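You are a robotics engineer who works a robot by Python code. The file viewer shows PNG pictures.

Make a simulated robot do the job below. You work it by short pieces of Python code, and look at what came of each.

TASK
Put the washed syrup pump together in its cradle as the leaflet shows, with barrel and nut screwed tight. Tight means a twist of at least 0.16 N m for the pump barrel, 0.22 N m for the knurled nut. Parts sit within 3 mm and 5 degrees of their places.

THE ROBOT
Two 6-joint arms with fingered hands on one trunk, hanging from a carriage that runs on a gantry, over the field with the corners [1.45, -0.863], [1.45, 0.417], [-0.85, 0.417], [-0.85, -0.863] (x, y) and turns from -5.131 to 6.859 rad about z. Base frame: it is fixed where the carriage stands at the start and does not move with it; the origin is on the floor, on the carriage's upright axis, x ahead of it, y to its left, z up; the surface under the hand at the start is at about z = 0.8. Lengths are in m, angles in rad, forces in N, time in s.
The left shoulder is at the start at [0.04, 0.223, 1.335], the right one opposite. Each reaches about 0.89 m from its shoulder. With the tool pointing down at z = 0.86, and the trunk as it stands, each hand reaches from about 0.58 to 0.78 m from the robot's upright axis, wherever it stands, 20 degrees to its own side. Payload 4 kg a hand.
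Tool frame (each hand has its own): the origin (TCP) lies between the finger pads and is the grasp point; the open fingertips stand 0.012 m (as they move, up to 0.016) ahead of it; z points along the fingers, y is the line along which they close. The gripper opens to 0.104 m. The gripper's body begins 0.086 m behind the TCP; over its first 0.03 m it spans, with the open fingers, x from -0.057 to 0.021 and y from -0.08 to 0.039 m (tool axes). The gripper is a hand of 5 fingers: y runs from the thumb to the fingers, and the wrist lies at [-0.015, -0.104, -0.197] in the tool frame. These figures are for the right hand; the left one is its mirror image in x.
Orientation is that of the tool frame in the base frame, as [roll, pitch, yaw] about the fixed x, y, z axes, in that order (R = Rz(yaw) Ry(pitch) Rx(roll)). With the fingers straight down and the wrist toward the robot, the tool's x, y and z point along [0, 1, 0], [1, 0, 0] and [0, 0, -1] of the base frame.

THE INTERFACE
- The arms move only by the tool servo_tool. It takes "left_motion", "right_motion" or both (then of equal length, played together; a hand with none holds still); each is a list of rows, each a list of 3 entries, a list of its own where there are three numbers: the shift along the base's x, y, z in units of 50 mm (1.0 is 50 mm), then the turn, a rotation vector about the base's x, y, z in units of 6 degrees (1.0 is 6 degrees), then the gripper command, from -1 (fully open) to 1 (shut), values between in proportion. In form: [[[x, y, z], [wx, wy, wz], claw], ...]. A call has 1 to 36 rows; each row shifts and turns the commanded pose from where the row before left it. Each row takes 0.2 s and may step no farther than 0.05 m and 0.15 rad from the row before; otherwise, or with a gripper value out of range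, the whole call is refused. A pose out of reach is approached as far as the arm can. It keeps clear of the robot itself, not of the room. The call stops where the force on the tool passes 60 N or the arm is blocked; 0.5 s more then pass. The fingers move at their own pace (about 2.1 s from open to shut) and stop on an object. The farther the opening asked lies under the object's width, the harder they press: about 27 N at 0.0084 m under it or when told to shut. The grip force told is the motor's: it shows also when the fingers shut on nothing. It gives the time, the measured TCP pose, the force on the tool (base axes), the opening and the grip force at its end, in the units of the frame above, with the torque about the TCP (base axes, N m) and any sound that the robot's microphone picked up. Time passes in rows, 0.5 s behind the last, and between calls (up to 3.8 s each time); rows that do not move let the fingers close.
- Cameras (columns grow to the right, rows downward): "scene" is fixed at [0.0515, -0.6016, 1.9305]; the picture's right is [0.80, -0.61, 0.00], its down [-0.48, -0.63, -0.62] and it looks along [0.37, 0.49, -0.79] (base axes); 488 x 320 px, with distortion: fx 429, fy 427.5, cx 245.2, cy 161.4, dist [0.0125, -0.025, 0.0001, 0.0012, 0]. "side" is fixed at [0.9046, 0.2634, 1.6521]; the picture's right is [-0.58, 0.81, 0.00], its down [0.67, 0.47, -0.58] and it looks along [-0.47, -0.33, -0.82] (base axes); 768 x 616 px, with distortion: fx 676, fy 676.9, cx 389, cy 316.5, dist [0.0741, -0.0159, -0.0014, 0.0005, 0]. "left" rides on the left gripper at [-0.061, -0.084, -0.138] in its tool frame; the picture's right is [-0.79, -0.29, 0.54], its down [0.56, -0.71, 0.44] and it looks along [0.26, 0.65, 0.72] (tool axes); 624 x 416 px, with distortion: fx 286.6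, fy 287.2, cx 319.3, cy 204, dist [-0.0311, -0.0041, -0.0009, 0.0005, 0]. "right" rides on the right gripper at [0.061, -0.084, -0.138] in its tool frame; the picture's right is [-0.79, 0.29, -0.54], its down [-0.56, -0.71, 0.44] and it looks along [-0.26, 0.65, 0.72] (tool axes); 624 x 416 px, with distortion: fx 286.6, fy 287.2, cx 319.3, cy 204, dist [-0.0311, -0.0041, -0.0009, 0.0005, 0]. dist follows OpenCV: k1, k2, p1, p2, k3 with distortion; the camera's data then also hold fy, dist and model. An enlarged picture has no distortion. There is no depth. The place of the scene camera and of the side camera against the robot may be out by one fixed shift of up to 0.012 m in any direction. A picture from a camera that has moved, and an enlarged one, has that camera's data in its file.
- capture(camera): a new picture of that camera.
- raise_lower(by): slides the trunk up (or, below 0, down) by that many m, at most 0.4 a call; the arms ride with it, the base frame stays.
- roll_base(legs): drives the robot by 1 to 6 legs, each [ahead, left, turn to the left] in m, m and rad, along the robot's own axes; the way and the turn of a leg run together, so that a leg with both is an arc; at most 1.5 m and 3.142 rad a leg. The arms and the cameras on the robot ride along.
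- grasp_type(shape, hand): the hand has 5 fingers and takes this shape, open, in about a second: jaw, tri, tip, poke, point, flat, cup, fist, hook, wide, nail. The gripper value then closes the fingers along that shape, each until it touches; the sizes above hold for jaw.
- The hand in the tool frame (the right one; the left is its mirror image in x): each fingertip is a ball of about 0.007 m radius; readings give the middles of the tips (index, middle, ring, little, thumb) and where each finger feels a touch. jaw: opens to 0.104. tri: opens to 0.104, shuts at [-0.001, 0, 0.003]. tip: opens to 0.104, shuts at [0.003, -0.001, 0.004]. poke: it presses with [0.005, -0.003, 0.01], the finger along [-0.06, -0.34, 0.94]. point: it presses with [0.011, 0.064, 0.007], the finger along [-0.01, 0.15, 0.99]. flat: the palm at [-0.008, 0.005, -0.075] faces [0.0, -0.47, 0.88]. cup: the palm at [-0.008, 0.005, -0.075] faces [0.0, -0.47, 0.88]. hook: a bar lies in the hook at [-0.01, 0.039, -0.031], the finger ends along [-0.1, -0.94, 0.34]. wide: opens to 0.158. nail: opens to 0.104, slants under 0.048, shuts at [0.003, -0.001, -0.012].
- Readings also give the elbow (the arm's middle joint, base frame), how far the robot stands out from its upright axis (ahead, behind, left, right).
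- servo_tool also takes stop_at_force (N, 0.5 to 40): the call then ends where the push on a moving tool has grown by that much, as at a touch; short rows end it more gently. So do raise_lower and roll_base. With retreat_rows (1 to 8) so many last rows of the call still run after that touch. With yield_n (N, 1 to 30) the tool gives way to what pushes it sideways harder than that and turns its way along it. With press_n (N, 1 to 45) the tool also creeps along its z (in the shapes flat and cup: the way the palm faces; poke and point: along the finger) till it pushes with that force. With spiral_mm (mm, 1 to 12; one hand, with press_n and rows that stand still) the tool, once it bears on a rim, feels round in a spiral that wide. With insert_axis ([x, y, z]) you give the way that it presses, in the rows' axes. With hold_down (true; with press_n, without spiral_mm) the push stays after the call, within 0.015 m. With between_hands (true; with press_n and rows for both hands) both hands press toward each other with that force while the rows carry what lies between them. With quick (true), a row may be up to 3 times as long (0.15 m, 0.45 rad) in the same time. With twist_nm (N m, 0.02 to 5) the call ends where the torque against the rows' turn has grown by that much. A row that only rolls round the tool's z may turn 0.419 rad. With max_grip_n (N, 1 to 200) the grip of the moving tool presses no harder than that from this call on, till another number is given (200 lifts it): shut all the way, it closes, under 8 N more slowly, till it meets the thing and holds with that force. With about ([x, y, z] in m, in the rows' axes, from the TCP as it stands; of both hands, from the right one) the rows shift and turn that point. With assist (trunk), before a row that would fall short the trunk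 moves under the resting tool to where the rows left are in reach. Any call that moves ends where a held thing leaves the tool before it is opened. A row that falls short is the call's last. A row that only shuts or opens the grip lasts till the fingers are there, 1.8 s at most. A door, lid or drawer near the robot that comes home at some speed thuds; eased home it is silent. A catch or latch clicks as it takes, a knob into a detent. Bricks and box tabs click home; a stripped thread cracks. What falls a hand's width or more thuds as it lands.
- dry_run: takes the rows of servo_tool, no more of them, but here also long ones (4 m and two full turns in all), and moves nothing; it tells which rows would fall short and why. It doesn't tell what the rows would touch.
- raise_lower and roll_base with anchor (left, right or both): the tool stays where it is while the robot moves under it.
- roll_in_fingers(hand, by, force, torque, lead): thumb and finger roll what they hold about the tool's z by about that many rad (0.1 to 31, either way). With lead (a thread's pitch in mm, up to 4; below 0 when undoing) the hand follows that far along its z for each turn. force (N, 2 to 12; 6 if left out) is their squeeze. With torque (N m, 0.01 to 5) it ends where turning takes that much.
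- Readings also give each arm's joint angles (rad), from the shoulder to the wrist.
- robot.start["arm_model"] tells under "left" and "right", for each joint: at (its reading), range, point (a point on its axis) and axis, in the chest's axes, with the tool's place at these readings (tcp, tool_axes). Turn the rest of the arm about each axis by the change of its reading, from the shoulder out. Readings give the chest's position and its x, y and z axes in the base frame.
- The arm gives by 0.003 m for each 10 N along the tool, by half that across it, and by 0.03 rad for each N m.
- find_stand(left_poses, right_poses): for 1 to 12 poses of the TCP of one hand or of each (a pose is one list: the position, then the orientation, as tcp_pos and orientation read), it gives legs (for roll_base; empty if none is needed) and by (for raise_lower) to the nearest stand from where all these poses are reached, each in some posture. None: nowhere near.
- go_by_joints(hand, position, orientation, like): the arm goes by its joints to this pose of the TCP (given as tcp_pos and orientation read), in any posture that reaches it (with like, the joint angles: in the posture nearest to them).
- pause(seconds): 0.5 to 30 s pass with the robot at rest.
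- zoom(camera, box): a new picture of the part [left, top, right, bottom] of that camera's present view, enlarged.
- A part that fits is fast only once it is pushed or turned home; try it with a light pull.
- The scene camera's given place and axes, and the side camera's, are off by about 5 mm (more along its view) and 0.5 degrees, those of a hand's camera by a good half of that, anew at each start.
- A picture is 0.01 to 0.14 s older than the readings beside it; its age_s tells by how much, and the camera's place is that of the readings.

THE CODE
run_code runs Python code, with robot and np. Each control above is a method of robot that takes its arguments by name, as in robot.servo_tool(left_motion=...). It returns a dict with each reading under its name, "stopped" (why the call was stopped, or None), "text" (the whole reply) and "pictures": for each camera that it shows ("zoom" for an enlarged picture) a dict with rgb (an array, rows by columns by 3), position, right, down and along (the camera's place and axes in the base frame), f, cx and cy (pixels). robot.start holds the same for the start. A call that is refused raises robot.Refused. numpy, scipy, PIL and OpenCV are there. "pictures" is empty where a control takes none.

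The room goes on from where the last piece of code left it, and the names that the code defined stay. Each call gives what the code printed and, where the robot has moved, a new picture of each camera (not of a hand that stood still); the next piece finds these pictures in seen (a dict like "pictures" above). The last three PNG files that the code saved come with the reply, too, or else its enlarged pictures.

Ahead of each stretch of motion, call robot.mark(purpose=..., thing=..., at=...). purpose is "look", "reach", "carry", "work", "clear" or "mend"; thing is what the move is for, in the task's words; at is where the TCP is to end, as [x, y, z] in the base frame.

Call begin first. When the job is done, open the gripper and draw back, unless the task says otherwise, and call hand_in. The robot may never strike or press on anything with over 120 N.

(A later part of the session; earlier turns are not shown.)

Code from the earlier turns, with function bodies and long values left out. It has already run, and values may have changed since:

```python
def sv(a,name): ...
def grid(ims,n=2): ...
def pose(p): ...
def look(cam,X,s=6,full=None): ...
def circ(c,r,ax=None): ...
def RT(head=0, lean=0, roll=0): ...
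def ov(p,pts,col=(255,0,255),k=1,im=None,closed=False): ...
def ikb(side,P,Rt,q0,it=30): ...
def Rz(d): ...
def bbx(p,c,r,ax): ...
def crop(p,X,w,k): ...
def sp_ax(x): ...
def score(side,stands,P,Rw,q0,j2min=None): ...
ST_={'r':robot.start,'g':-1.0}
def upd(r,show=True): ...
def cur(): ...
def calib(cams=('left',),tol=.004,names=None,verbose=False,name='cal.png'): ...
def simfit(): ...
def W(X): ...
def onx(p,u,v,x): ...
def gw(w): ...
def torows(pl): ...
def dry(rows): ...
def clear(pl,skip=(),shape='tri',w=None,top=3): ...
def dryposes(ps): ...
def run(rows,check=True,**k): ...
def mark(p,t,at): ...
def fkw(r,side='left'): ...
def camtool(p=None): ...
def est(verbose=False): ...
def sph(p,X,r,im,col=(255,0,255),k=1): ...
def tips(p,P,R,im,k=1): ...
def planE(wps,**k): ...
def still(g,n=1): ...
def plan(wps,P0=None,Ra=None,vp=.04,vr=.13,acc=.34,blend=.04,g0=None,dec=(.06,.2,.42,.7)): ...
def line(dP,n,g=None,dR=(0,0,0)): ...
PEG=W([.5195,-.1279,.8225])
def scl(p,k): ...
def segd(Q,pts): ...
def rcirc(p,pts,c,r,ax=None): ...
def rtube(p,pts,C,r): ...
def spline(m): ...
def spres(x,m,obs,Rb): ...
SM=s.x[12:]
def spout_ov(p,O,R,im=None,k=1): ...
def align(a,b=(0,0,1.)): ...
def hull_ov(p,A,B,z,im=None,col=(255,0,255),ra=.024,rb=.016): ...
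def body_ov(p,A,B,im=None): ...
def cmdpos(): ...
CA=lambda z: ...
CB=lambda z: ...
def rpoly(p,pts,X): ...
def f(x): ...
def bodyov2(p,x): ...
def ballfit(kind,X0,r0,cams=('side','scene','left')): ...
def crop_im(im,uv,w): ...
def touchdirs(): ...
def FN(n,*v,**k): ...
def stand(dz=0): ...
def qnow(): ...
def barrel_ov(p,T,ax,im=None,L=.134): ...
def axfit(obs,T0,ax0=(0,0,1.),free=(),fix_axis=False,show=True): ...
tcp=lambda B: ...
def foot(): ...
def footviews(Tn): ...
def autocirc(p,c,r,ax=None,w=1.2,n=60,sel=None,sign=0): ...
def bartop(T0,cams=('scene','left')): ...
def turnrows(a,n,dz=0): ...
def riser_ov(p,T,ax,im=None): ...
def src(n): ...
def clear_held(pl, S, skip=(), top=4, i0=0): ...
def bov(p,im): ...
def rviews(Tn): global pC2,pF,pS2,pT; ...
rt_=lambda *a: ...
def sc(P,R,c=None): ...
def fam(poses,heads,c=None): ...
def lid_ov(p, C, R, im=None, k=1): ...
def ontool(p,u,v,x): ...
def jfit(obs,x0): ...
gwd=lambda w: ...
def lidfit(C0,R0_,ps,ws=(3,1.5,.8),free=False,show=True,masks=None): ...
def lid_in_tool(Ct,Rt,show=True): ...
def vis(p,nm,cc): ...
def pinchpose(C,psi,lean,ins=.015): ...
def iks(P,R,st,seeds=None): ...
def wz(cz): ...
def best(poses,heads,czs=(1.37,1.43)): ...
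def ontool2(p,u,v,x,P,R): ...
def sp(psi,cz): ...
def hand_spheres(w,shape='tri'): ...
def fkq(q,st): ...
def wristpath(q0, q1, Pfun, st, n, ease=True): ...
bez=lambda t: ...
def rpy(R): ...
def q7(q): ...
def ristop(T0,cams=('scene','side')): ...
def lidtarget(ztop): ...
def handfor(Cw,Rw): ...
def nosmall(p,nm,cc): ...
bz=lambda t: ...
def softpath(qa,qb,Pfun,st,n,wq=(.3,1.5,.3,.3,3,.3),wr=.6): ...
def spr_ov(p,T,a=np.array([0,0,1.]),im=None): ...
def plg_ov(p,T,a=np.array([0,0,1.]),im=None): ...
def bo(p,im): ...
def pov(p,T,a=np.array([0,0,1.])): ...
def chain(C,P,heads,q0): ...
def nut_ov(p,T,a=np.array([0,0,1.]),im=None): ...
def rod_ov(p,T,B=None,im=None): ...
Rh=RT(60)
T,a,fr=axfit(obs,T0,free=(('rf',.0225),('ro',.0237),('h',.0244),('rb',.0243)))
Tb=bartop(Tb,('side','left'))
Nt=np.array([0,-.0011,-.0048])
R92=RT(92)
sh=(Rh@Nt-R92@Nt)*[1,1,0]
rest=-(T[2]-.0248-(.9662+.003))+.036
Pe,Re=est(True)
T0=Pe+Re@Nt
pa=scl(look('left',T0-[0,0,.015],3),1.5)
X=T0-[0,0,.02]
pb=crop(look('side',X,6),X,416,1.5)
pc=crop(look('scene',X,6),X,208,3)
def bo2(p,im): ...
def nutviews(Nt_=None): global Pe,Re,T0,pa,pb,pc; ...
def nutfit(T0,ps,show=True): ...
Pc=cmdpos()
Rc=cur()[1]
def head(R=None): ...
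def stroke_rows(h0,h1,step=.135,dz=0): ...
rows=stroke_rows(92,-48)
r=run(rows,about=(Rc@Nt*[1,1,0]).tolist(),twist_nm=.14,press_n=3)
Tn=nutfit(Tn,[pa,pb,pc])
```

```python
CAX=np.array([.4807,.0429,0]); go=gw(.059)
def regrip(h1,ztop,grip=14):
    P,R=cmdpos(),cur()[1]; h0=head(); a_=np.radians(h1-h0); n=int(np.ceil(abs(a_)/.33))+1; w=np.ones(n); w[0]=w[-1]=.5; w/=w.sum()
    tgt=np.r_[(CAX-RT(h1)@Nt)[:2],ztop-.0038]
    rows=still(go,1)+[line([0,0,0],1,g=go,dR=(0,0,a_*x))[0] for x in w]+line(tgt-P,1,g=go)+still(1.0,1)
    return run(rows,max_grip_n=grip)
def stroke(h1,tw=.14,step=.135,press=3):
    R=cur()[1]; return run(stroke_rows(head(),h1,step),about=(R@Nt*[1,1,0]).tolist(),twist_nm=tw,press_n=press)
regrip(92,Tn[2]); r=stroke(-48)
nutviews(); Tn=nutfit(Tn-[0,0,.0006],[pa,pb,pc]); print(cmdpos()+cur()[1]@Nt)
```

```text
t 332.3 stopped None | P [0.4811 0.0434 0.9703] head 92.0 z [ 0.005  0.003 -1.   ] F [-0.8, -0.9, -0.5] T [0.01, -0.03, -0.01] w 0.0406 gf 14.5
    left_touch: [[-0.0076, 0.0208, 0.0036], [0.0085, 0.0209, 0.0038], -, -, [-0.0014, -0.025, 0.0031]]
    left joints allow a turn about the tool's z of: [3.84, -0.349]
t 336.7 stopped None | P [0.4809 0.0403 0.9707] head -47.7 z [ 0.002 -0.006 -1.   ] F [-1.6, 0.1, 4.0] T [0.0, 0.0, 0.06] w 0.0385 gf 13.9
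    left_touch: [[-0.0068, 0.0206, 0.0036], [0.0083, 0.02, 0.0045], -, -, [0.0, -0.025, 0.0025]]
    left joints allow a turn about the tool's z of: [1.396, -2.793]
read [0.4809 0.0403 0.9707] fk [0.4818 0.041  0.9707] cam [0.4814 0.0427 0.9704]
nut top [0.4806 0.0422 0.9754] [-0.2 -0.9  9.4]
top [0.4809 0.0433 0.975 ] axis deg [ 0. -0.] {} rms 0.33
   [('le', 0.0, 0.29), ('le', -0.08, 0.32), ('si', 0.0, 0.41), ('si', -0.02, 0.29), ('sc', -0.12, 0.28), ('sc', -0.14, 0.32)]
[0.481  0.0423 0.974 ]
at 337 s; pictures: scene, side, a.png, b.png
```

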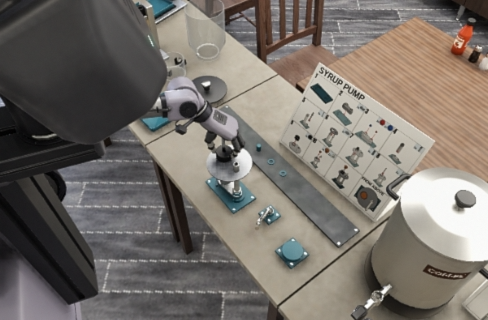

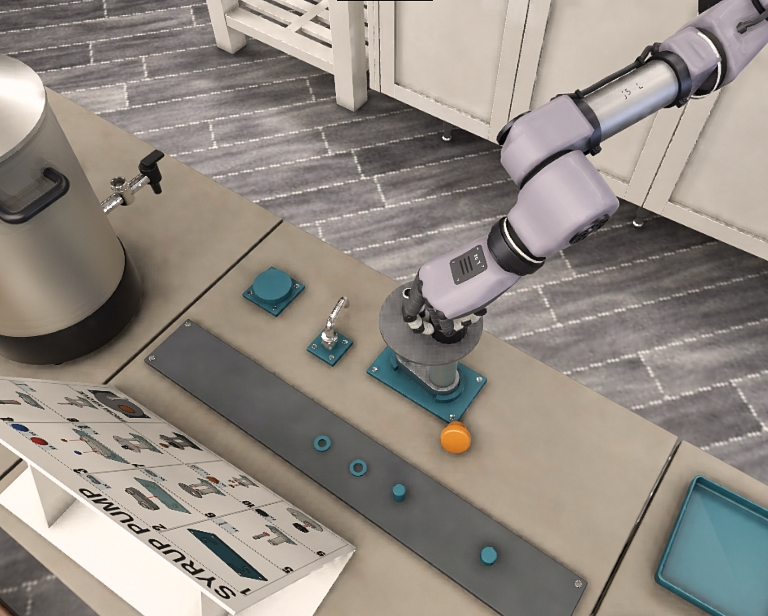

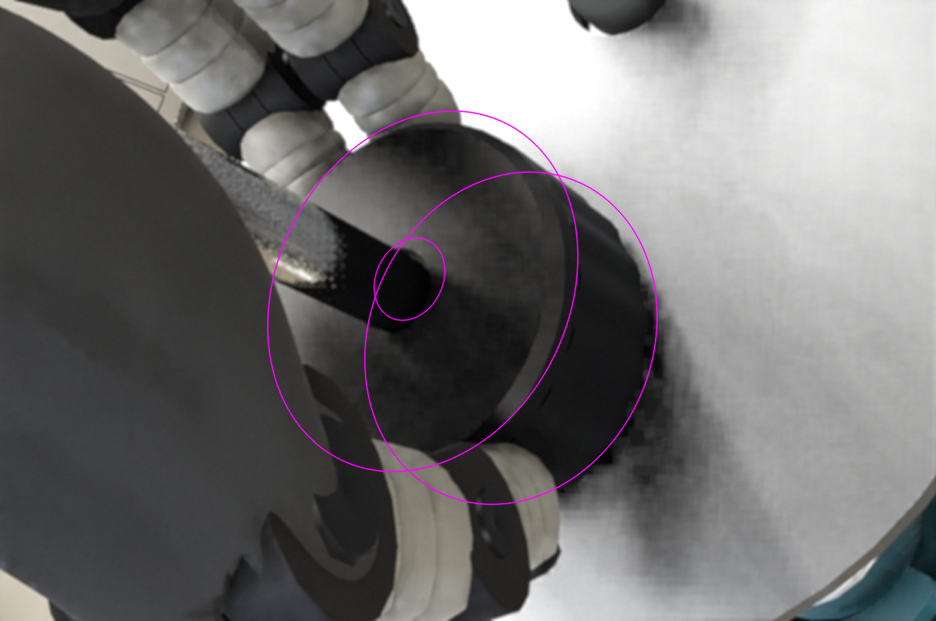

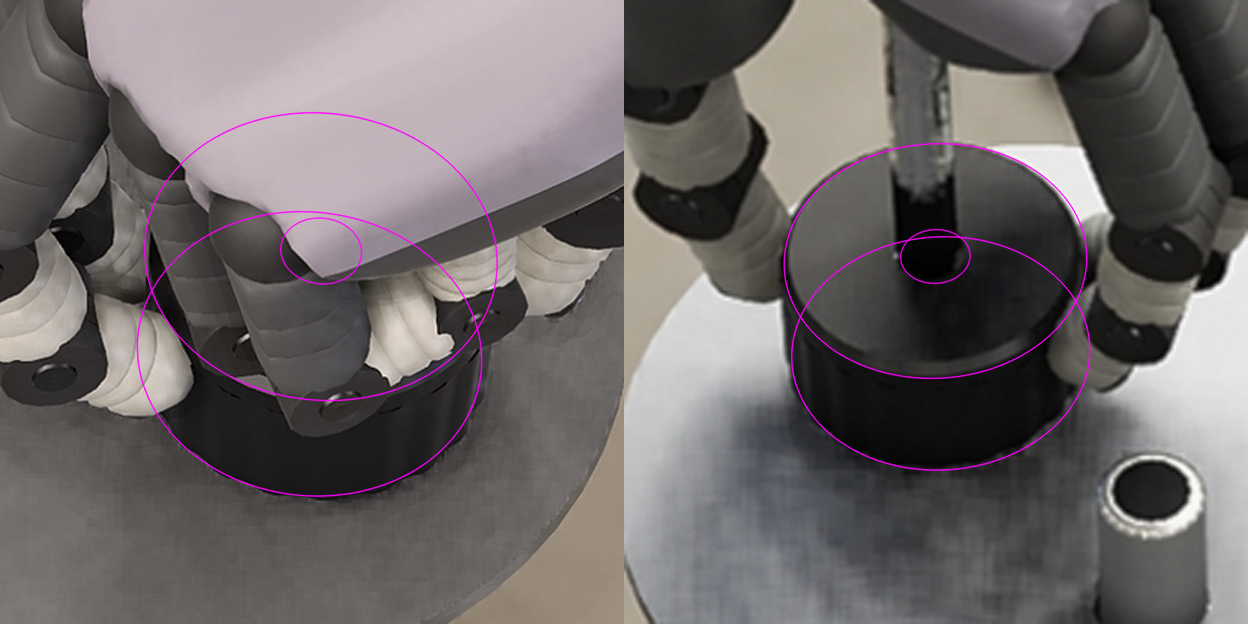

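```python
for i in range(3):
    regrip(92,Tn[2]); r=stroke(-48,tw=.13)
    Pe,Re=est(); X=Tn-[0,0,.015]
    ps=[scl(look('left',X,3),1.5),crop(look('side',X,6),X,416,1.5),crop(look('scene',X,6),X,208,3)]
    Tn=nutfit(Tn-[0,0,.0005],ps)
    if r['stopped'] or abs(r['left_torque'][2])>.13: break
nutviews()
```

```text
t 342.0 stopped None | P [0.4807 0.0433 0.9715] head 91.7 z [-0.001  0.003 -1.   ] F [0.4, -1.3, 0.0] T [-0.04, 0.0, 0.05] w 0.0398 gf 14.0
    left_touch: [[-0.0069, 0.0229, 0.0039], [0.0077, 0.0221, 0.004], -, -, [0.0012, -0.0241, 0.003]]
    left joints allow a turn about the tool's z of: [3.84, -0.349]
t 346.4 stopped None | P [0.482  0.0413 0.9706] head -47.7 z [ 0.005  0.001 -1.   ] F [-2.5, -1.6, 2.6] T [0.01, 0.02, 0.06] w 0.0398 gf 13.4
    left_touch: [[-0.0062, 0.0213, 0.0042], [0.0083, 0.0218, 0.0038], -, -, [0.0009, -0.0238, 0.0028]]
    left joints allow a turn about the tool's z of: [1.396, -2.793]
top [0.4807 0.0434 0.9746] axis deg [-0.  0.] {} rms 0.3
   [('le', -0.26, 0.26), ('le', -0.17, 0.28), ('si', 0.05, 0.34), ('si', -0.02, 0.19), ('sc', 0.07, 0.25), ('sc', 0.02, 0.3)]
t 351.3 stopped None | P [0.48   0.0423 0.9707] head 91.6 z [ 0.002  0.001 -1.   ] F [0.1, -0.9, 0.7] T [0.01, -0.02, 0.0] w 0.042 gf 13.8
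    left_touch: [[-0.0073, 0.022, 0.0034], [0.0086, 0.0207, 0.0033], -, -, [0.0003, -0.024, 0.0034]]
    left joints allow a turn about the tool's z of: [3.84, -0.349]
t 355.7 stopped None | P [0.48   0.0413 0.9708] head -47.7 z [ 0.002  0.001 -1.   ] F [-1.4, -0.2, 3.6] T [0.03, 0.0, 0.04] w 0.0398 gf 13.9
    left_touch: [[-0.0071, 0.0202, 0.0025], [0.0097, 0.0212, 0.0038], -, -, [-0.0007, -0.0251, 0.0029]]
    left joints allow a turn about the tool's z of: [1.396, -2.793]
top [0.4813 0.0433 0.9742] axis deg [0. 0.] {} rms 0.33
   [('le', 0.03, 0.41), ('le', 0.09, 0.26), ('si', -0.04, 0.33), ('si', 0.04, 0.32), ('sc', -0.14, 0.34), ('sc', -0.09, 0.21)]
t 360.6 stopped None | P [0.481  0.0432 0.9717] head 91.8 z [ 0.003  0.001 -1.   ] F [-1.1, -1.7, 0.5] T [0.02, 0.02, 0.01] w 0.0406 gf 14.4
    left_touch: [[-0.007, 0.0216, 0.0045], [0.0076, 0.0206, 0.0044], -, -, [-0.0004, -0.0236, 0.0032]]
    left joints allow a turn about the tool's z of: [3.84, -0.349]
t 365.1 stopped None | P [0.4818 0.042  0.971 ] head -47.8 z [ 0.002 -0.001 -1.   ] F [-1.3, -0.6, 2.2] T [-0.03, 0.02, 0.05] w 0.0379 gf 14.0
    left_touch: [[-0.0068, 0.0205, 0.0041], [0.0081, 0.0204, 0.004], -, -, [-0.0002, -0.0245, 0.0031]]
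    left joints allow a turn about the tool's z of: [1.396, -2.793]
top [0.4807 0.043  0.9739] axis deg [0. 0.] {} rms 0.33
   [('le', 0.1, 0.39), ('le', -0.08, 0.3), ('si', -0.01, 0.3), ('si', 0.09, 0.26), ('sc', -0.14, 0.28), ('sc', -0.19, 0.28)]
read [0.4818 0.042  0.971 ] fk [0.4819 0.0409 0.971 ] cam [0.4809 0.041  0.9691]
nut top [0.4808 0.0421 0.9751] [-0.1 -0.9  9.2]
at 365 s; pictures: scene, side, a.png, b.png
```

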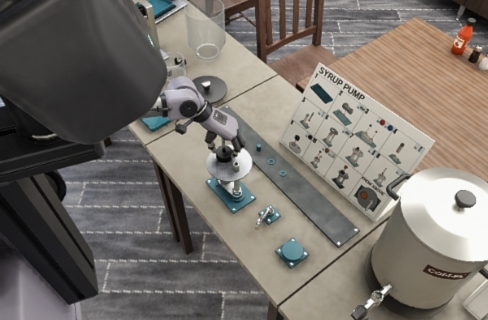

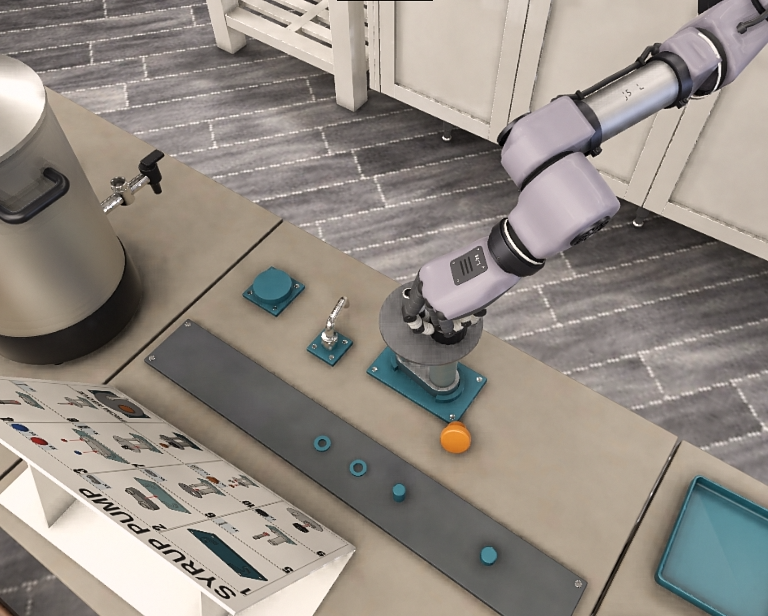

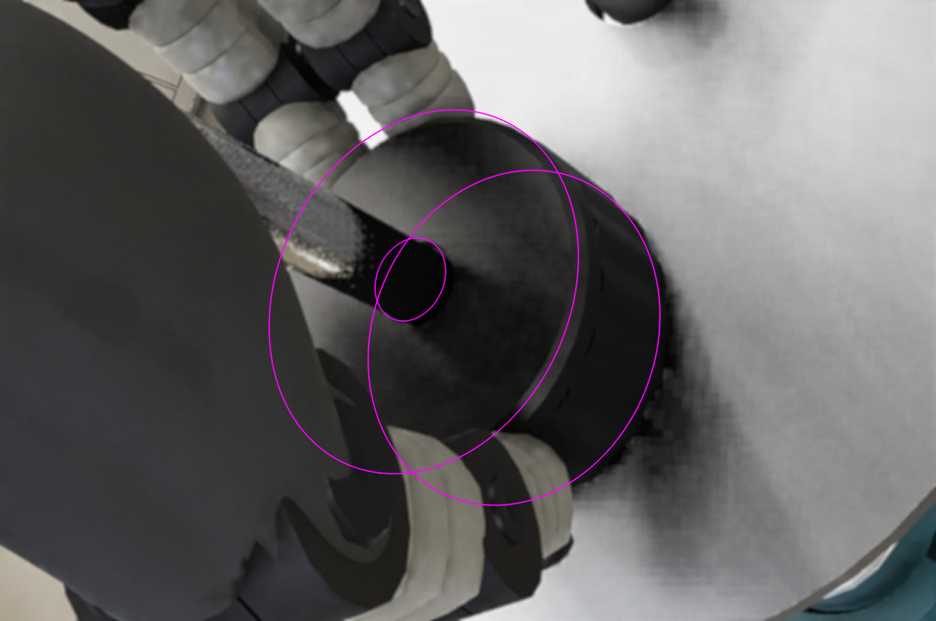

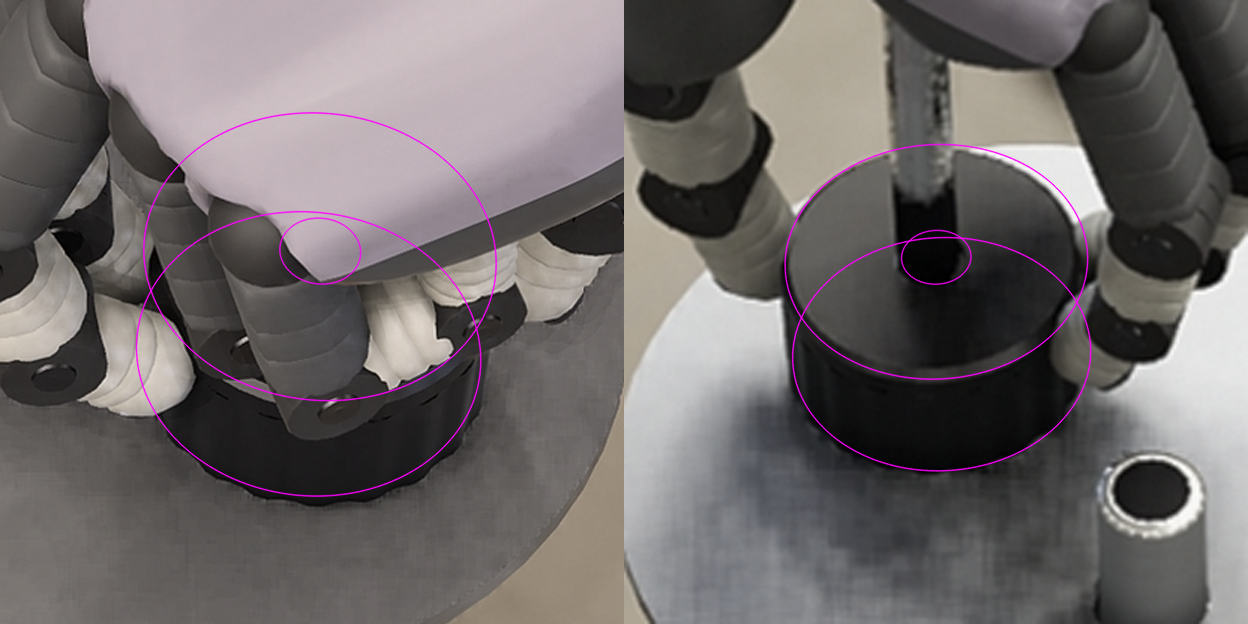

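```python
for i in range(3):
    regrip(92,Tn[2],grip=16); r=stroke(-48,tw=.13)
    Pe,Re=est(); X=Tn-[0,0,.015]
    ps=[scl(look('left',X,3),1.5),crop(look('side',X,6),X,416,1.5),crop(look('scene',X,6),X,208,3)]
    Tn=nutfit(Tn-[0,0,.0004],ps)
    if r['stopped'] or abs(r['left_torque'][2])>.13: break
nutviews()
```

```text
t 369.9 stopped None | P [0.4792 0.0449 0.9697] head 91.9 z [ 0.002  0.002 -1.   ] F [-0.3, 0.1, -0.3] T [0.03, 0.01, 0.02] w 0.0405 gf 15.6
    left_touch: [[-0.0064, 0.0216, 0.0043], [0.0079, 0.021, 0.0041], -, -, [-0.0006, -0.0244, 0.0027]]
    left joints allow a turn about the tool's z of: [3.84, -0.349]
t 374.3 stopped None | P [0.4805 0.0417 0.9678] head -47.9 z [ 0.005  0.001 -1.   ] F [0.3, -0.4, 3.6] T [-0.01, -0.01, 0.05] w 0.0371 gf 16.0
    left_touch: [[-0.0062, 0.0222, 0.0037], [0.0084, 0.0206, 0.0043], -, -, [0.0006, -0.0248, 0.0028]]
    left joints allow a turn about the tool's z of: [1.396, -2.793]
top [0.4808 0.0431 0.9733] axis deg [0. 0.] {} rms 0.32
   [('le', -0.09, 0.33), ('le', -0.12, 0.2), ('si', -0.05, 0.36), ('si', -0.04, 0.27), ('sc', -0.18, 0.32), ('sc', -0.18, 0.22)]
t 379.4 stopped None | P [0.4816 0.0448 0.9692] head 92.0 z [ 0.003  0.001 -1.   ] F [1.3, 1.0, 0.1] T [0.04, 0.03, 0.0] w 0.0375 gf 11.3
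    left_touch: [[-0.0065, 0.0198, 0.0041], [0.0096, 0.0194, 0.0037], -, -, [0.0001, -0.0273, 0.0026]]
    left joints allow a turn about the tool's z of: [3.84, -0.349]
t 383.8 stopped None | P [0.4816 0.041  0.9686] head -48.1 z [ 0.004  0.    -1.   ] F [1.7, -2.7, 2.5] T [-0.03, -0.04, 0.04] w 0.0383 gf 16.0
    left_touch: [[-0.0071, 0.0202, 0.0036], [0.0096, 0.0189, 0.0039], -, -, [-0.001, -0.0258, 0.0031]]
    left joints allow a turn about the tool's z of: [1.396, -2.793]
top [0.4806 0.0434 0.9728] axis deg [0. 0.] {} rms 0.34
   [('le', 0.1, 0.31), ('le', 0.02, 0.26), ('si', 0.07, 0.36), ('si', 0.05, 0.29), ('sc', -0.23, 0.37), ('sc', -0.18, 0.23)]
t 389.1 stopped None | P [0.4812 0.0444 0.9686] head 91.8 z [-0.001  0.004 -1.   ] F [0.5, 0.7, 0.4] T [0.0, 0.0, 0.01] w 0.0425 gf 15.7
    left_touch: [[-0.0069, 0.0216, 0.004], [0.0071, 0.0213, 0.0036], -, -, [0.0005, -0.0251, 0.0028]]
    left joints allow a turn about the tool's z of: [3.84, -0.349]
t 393.8 stopped stopped in row 20 (left hand): the torque grew by the amount asked; the commanded pose is now the measured one | P [0.4815 0.041  0.9681] head -46.9 z [ 0.002 -0.005 -1.   ] F [-2.2, -0.9, 1.8] T [-0.02, 0.03, 0.16] w 0.0382 gf 15.6
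    left_touch: [[-0.0058, 0.0209, 0.0044], [0.0084, 0.0212, 0.0035], -, -, [-0.0008, -0.0246, 0.0028]]
    left joints allow a turn about the tool's z of: [1.396, -2.793]
    stopped in row 20 (left hand): the torque grew by the amount asked; the commanded pose is now the measured one
top [0.481  0.0432 0.9723] axis deg [0. 0.] {} rms 0.32
   [('le', 0.05, 0.31), ('le', 0.07, 0.32), ('si', 0.05, 0.3), ('si', 0.03, 0.3), ('sc', -0.2, 0.31), ('sc', -0.22, 0.27)]
read [0.4815 0.041  0.9681] fk [0.4822 0.0402 0.9693] cam [0.4815 0.0416 0.9679]
nut top [0.481  0.0418 0.9732] [ 0.1 -1.3  7.2]
at 394 s; pictures: scene, side, a.png, b.png
```

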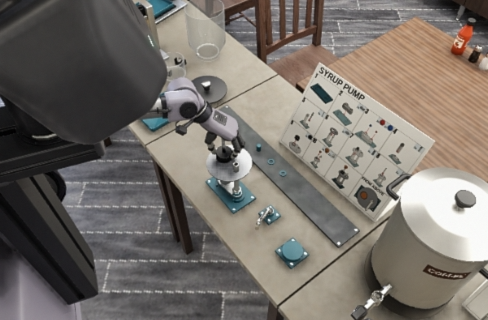

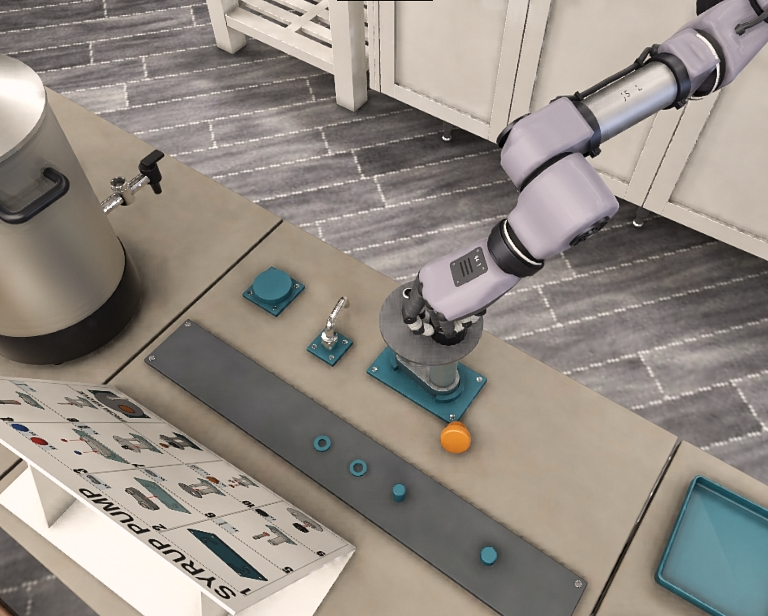

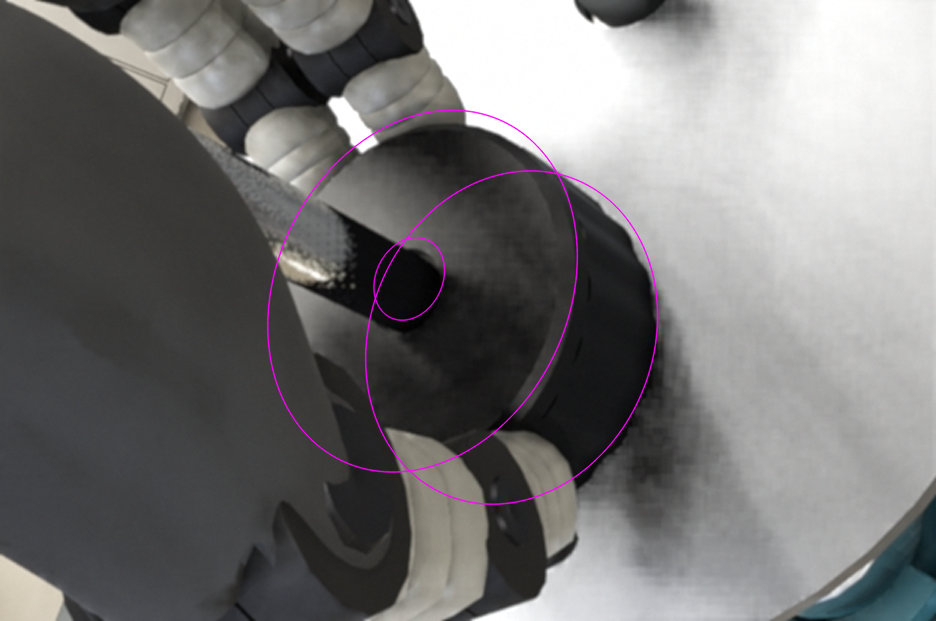

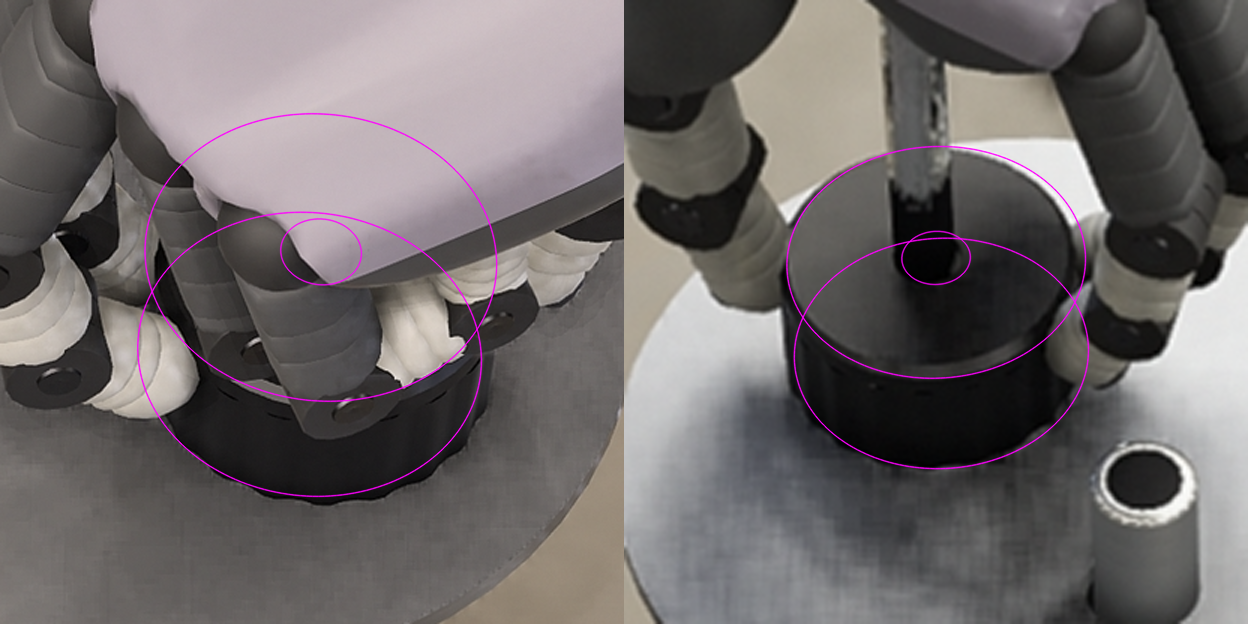

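```python
regrip(15,Tn[2],grip=24)
R=cur()[1]
r=run(line([0,0,0],30,dR=(0,0,-1.0)),about=(R@Nt*[1,1,0]).tolist(),twist_nm=.26,press_n=4); print(r['text'][:700])
nutviews()
```

```text
t 397.9 stopped None | P [0.4825 0.0419 0.9674] head 14.9 z [ 0.001  0.002 -1.   ] F [0.5, -0.7, 0.1] T [-0.01, 0.0, 0.02] w 0.0398 gf 23.4
    left_touch: [[-0.0078, 0.0219, 0.003], [0.0072, 0.0212, 0.0043], -, -, [-0.0003, -0.025, 0.0027]]
    left joints allow a turn about the tool's z of: [2.443, -1.745]
t 401.7 stopped stopped in row 9 (left hand): the torque grew by the amount asked; the commanded pose is now the measured one | P [0.4824 0.0416 0.9673] head 0.9 z [ 0.002  0.    -1.   ] F [-0.6, -0.7, 1.5] T [0.0, 0.04, 0.27] w 0.0352 gf 23.9
    left_touch: [[-0.0061, 0.022, 0.0039], [0.0087, 0.0211, 0.0038], -, -, [0.0, -0.0251, 0.0034]]
    left joints allow a turn about the tool's z of: [2.269, -2.094]
    stopped in row 9 (left hand): the torque grew by the amount asked; the commanded pose is now the measured one
clock: 401.7
left_tcp_pos: [0.4824, 0.0416, 0.9673]
left_orientation: [3.14, 0.0, 1.586]
left_force: [-0.6, -0.7, 1.5]
left_torque: [0.0, 0.04, 0.27]
left_width: 0.0352
left_finger_force: 23.9
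left_shape: tri
left_fingertips: [[-0.0084, 0.0261, 0.0034], [0.0099, 0.0239, 0.0045], [0.0275, -0.0034, -0.0665], [0.0426, -0.007, -0.071], [0.0002, -0.0287, 0.0029]]
left_touch: [[-0.0061, 0.022, 0.0039], [0.0087, 0.0211, 0.0038], -, -, [0.0, -0.0251, 0.0034]]
left_joint angles: [-0.232, 0.681, 0.0, 1.808, 0.311, -0.965, 0.6]
left_elbow: [0.0653, 0.1269, 1.1791]
right_tcp_pos: [0.3617, -0.6608, 1.1871]
right_orientation: [3.14, -0.006, 1.247]
right_force: [0.3, -0.6, 0.3]
right_torque: [0.01, 0.01, 0
read [0.4824 0.0416 0.9673] fk [0.4828 0.0428 0.9688] cam [0.4821 0.0418 0.967 ]
nut top [0.4813 0.042  0.9725] [ 0.5 -1.   6.5]
at 402 s; pictures: scene, left, side, a.png, b.png
```

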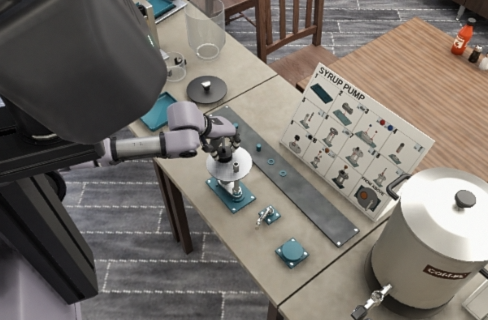

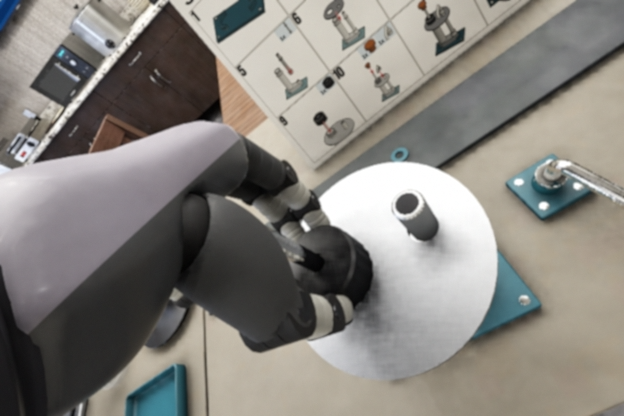

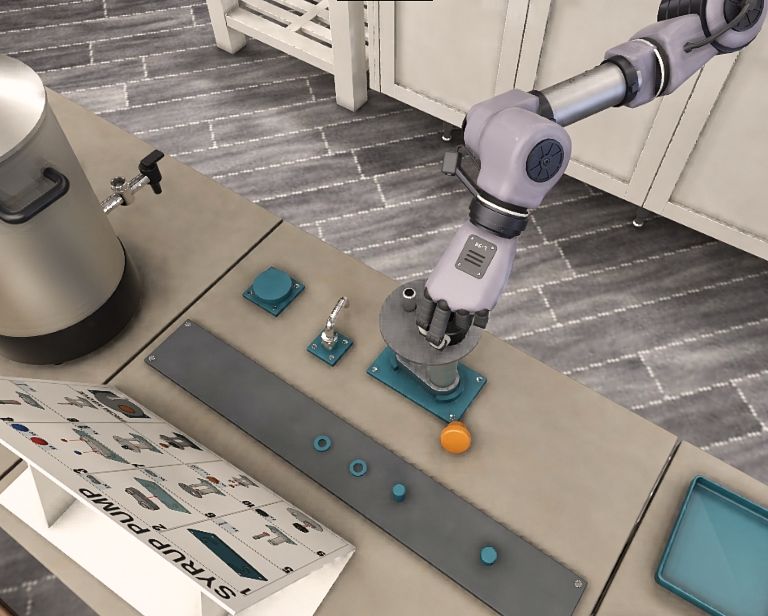

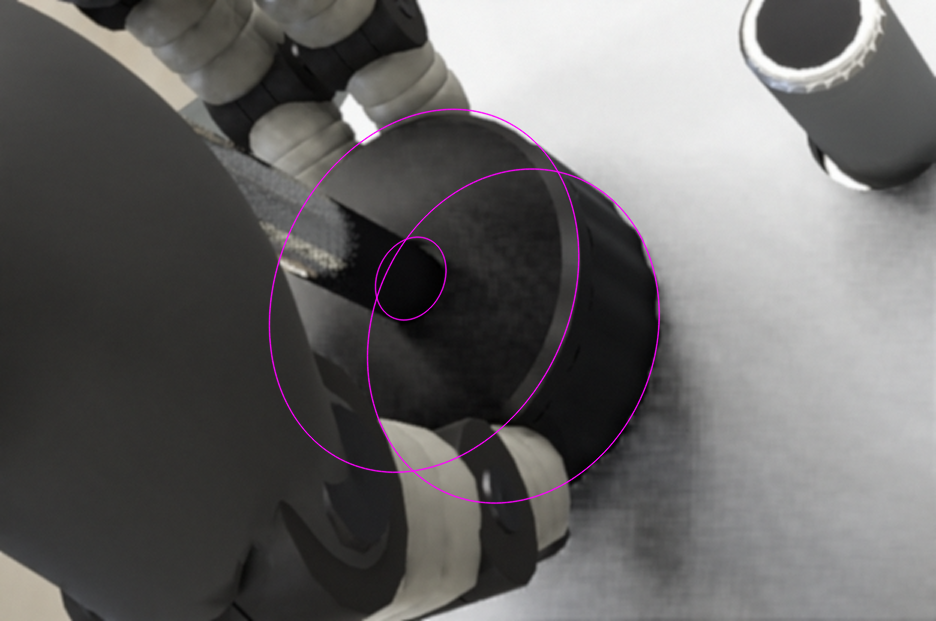

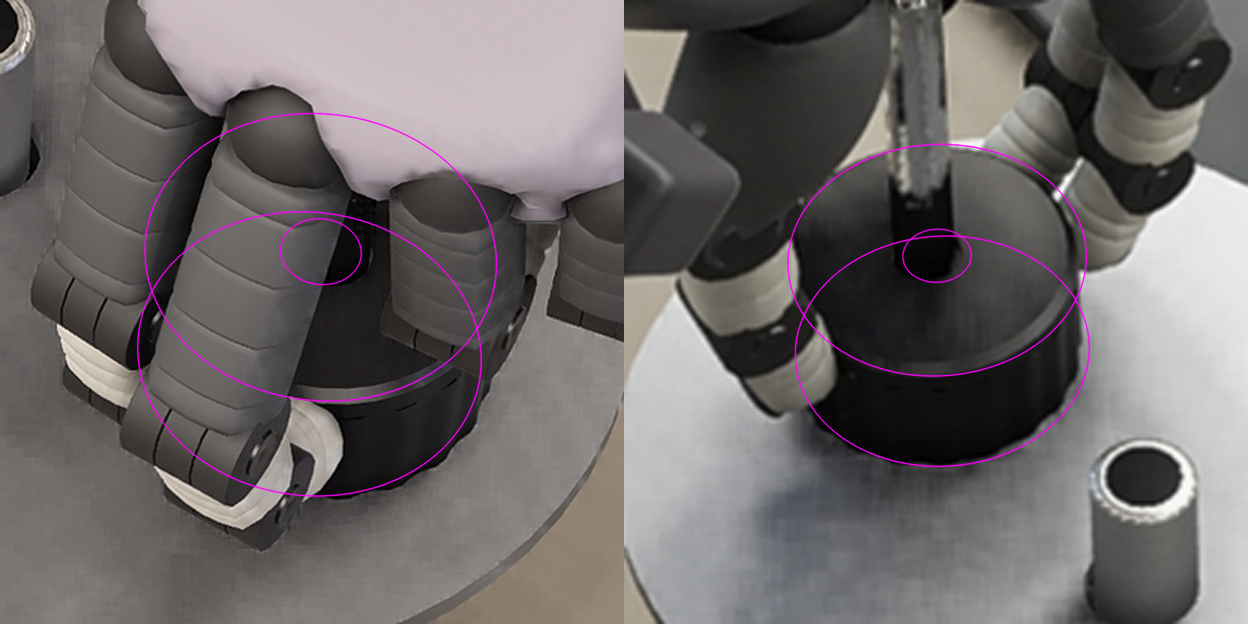

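```python
R=cur()[1]
r=run(line([0,0,0],4,dR=(0,0,-.07))+still(1.0,1),about=(R@Nt*[1,1,0]).tolist(),twist_nm=.08); print(r['text'][:400])
X=np.array([.48,.013,.825]); sv(grid([crop(look('side',X,4),X,520,1.2)['rgb'],crop(look('scene',X,5),X,312,2)['rgb']],2),'a.png')
```

```text
t 403.5 stopped None | P [0.4823 0.0415 0.9673] head -2.7 z [-0.    -0.001 -1.   ] F [-0.2, -1.2, -0.1] T [0.0, 0.01, 0.31] w 0.0352 gf 24.2
    left_touch: [[-0.0059, 0.0218, 0.0045], [0.008, 0.0213, 0.0046], -, -, [0.0004, -0.0236, 0.0032]]
    left joints allow a turn about the tool's z of: [2.269, -2.094]
clock: 403.5
left_tcp_pos: [0.4823, 0.0415, 0.9673]
left_orientation: [3.142, 0.001, 1.524]
left_force: [-0.2, -1.2, -0.1]
left_torque: [0.0, 0.01, 0.31]
left_width: 0.0352
left_finger_force: 24.2
left_shape: tri
left_fingertips: [[-0.0084, 0.0261, 0.0034], [0.0099, 0.0239, 0.0045], [0.0275, -0.0034, -0.0665], [0.0426, -0.007, -0.071], [0.0002, -0.0287, 0.0029]]
left_touch: [[-0.0059, 0.0218, 0.00
at 404 s; pictures: scene, left, side, a.png
```

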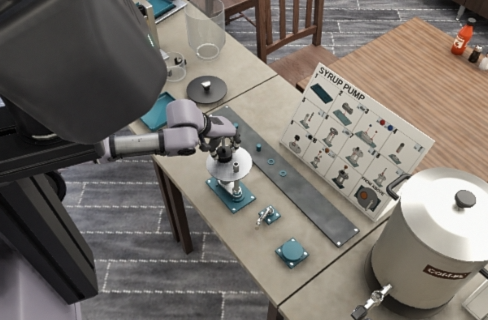

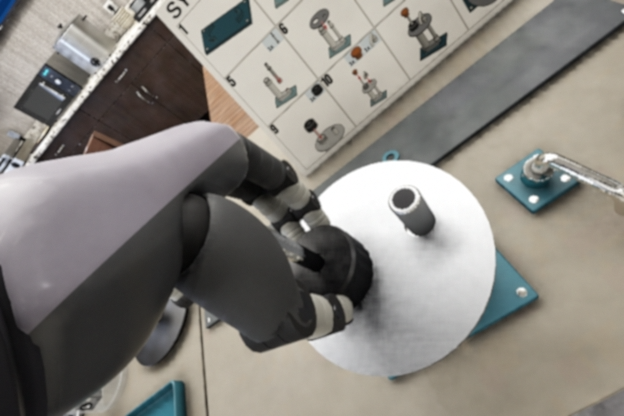

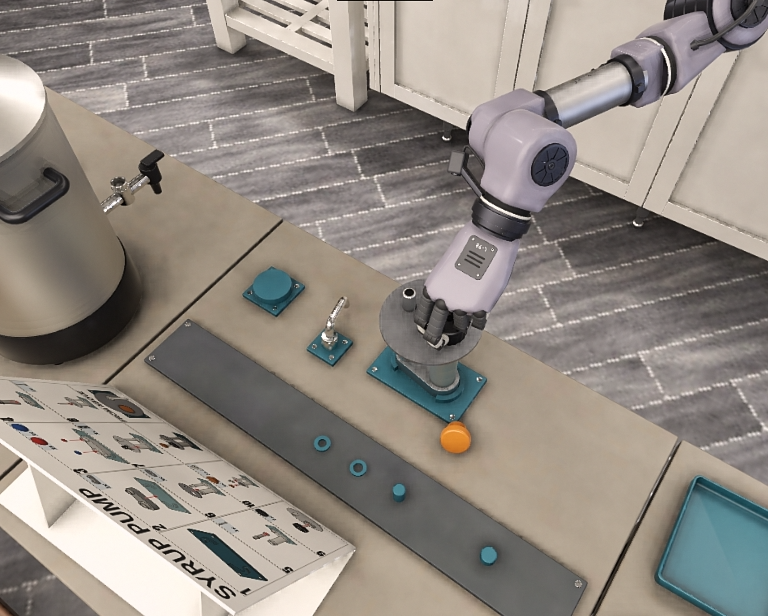

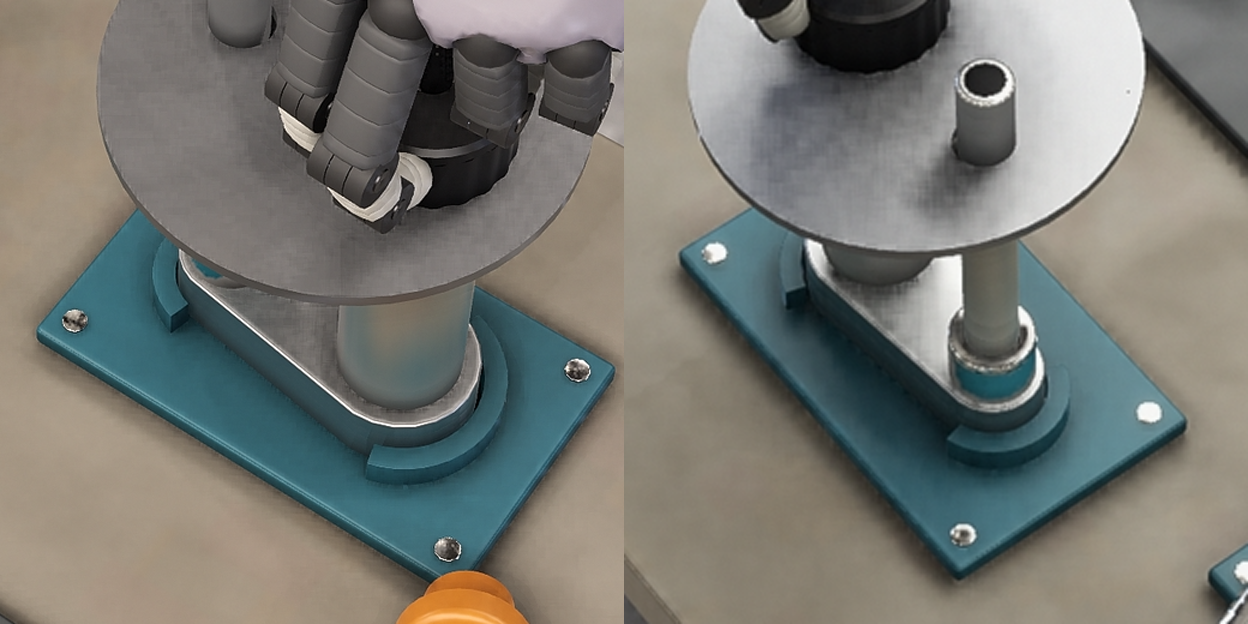

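```python
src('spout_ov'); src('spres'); print(SM); print(PEG)
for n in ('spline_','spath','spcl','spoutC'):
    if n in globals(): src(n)
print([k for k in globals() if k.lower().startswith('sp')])
O0=np.array([PEG[0],PEG[1],.829]); R0s=Rz(-161); X=O0+R0s@[.03,0,.005]
pb=crop(look('side',X,6),X,480,1.6); pc=crop(look('scene',X,6),X,256,3); pa=scl(look('left',X,4),1.5)
sv(grid([spout_ov(pb,O0,R0s),spout_ov(pc,O0,R0s)],2),'a.png'); sv(spout_ov(pa,O0,R0s),'b.png')
```

```text
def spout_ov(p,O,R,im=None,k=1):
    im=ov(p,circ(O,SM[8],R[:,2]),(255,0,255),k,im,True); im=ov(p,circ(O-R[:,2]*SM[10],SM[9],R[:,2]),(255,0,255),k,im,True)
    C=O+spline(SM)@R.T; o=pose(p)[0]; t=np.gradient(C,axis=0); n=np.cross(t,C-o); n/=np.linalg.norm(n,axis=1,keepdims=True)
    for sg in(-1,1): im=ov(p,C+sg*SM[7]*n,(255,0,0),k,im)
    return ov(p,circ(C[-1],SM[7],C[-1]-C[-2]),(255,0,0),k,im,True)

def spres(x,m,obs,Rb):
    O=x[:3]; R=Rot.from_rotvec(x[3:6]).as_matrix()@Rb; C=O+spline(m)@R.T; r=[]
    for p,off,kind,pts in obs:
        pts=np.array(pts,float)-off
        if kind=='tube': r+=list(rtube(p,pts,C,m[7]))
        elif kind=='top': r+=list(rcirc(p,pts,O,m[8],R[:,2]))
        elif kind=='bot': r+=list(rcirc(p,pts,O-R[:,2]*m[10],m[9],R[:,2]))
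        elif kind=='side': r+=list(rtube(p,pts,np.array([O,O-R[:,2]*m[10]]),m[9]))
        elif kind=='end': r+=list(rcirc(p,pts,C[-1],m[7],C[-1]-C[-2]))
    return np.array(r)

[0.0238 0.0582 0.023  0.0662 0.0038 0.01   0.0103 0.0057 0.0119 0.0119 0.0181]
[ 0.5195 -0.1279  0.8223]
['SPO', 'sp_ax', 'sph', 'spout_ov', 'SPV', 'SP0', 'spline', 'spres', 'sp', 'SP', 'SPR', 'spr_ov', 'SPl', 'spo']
at 404 s; pictures: a.png, b.png
```

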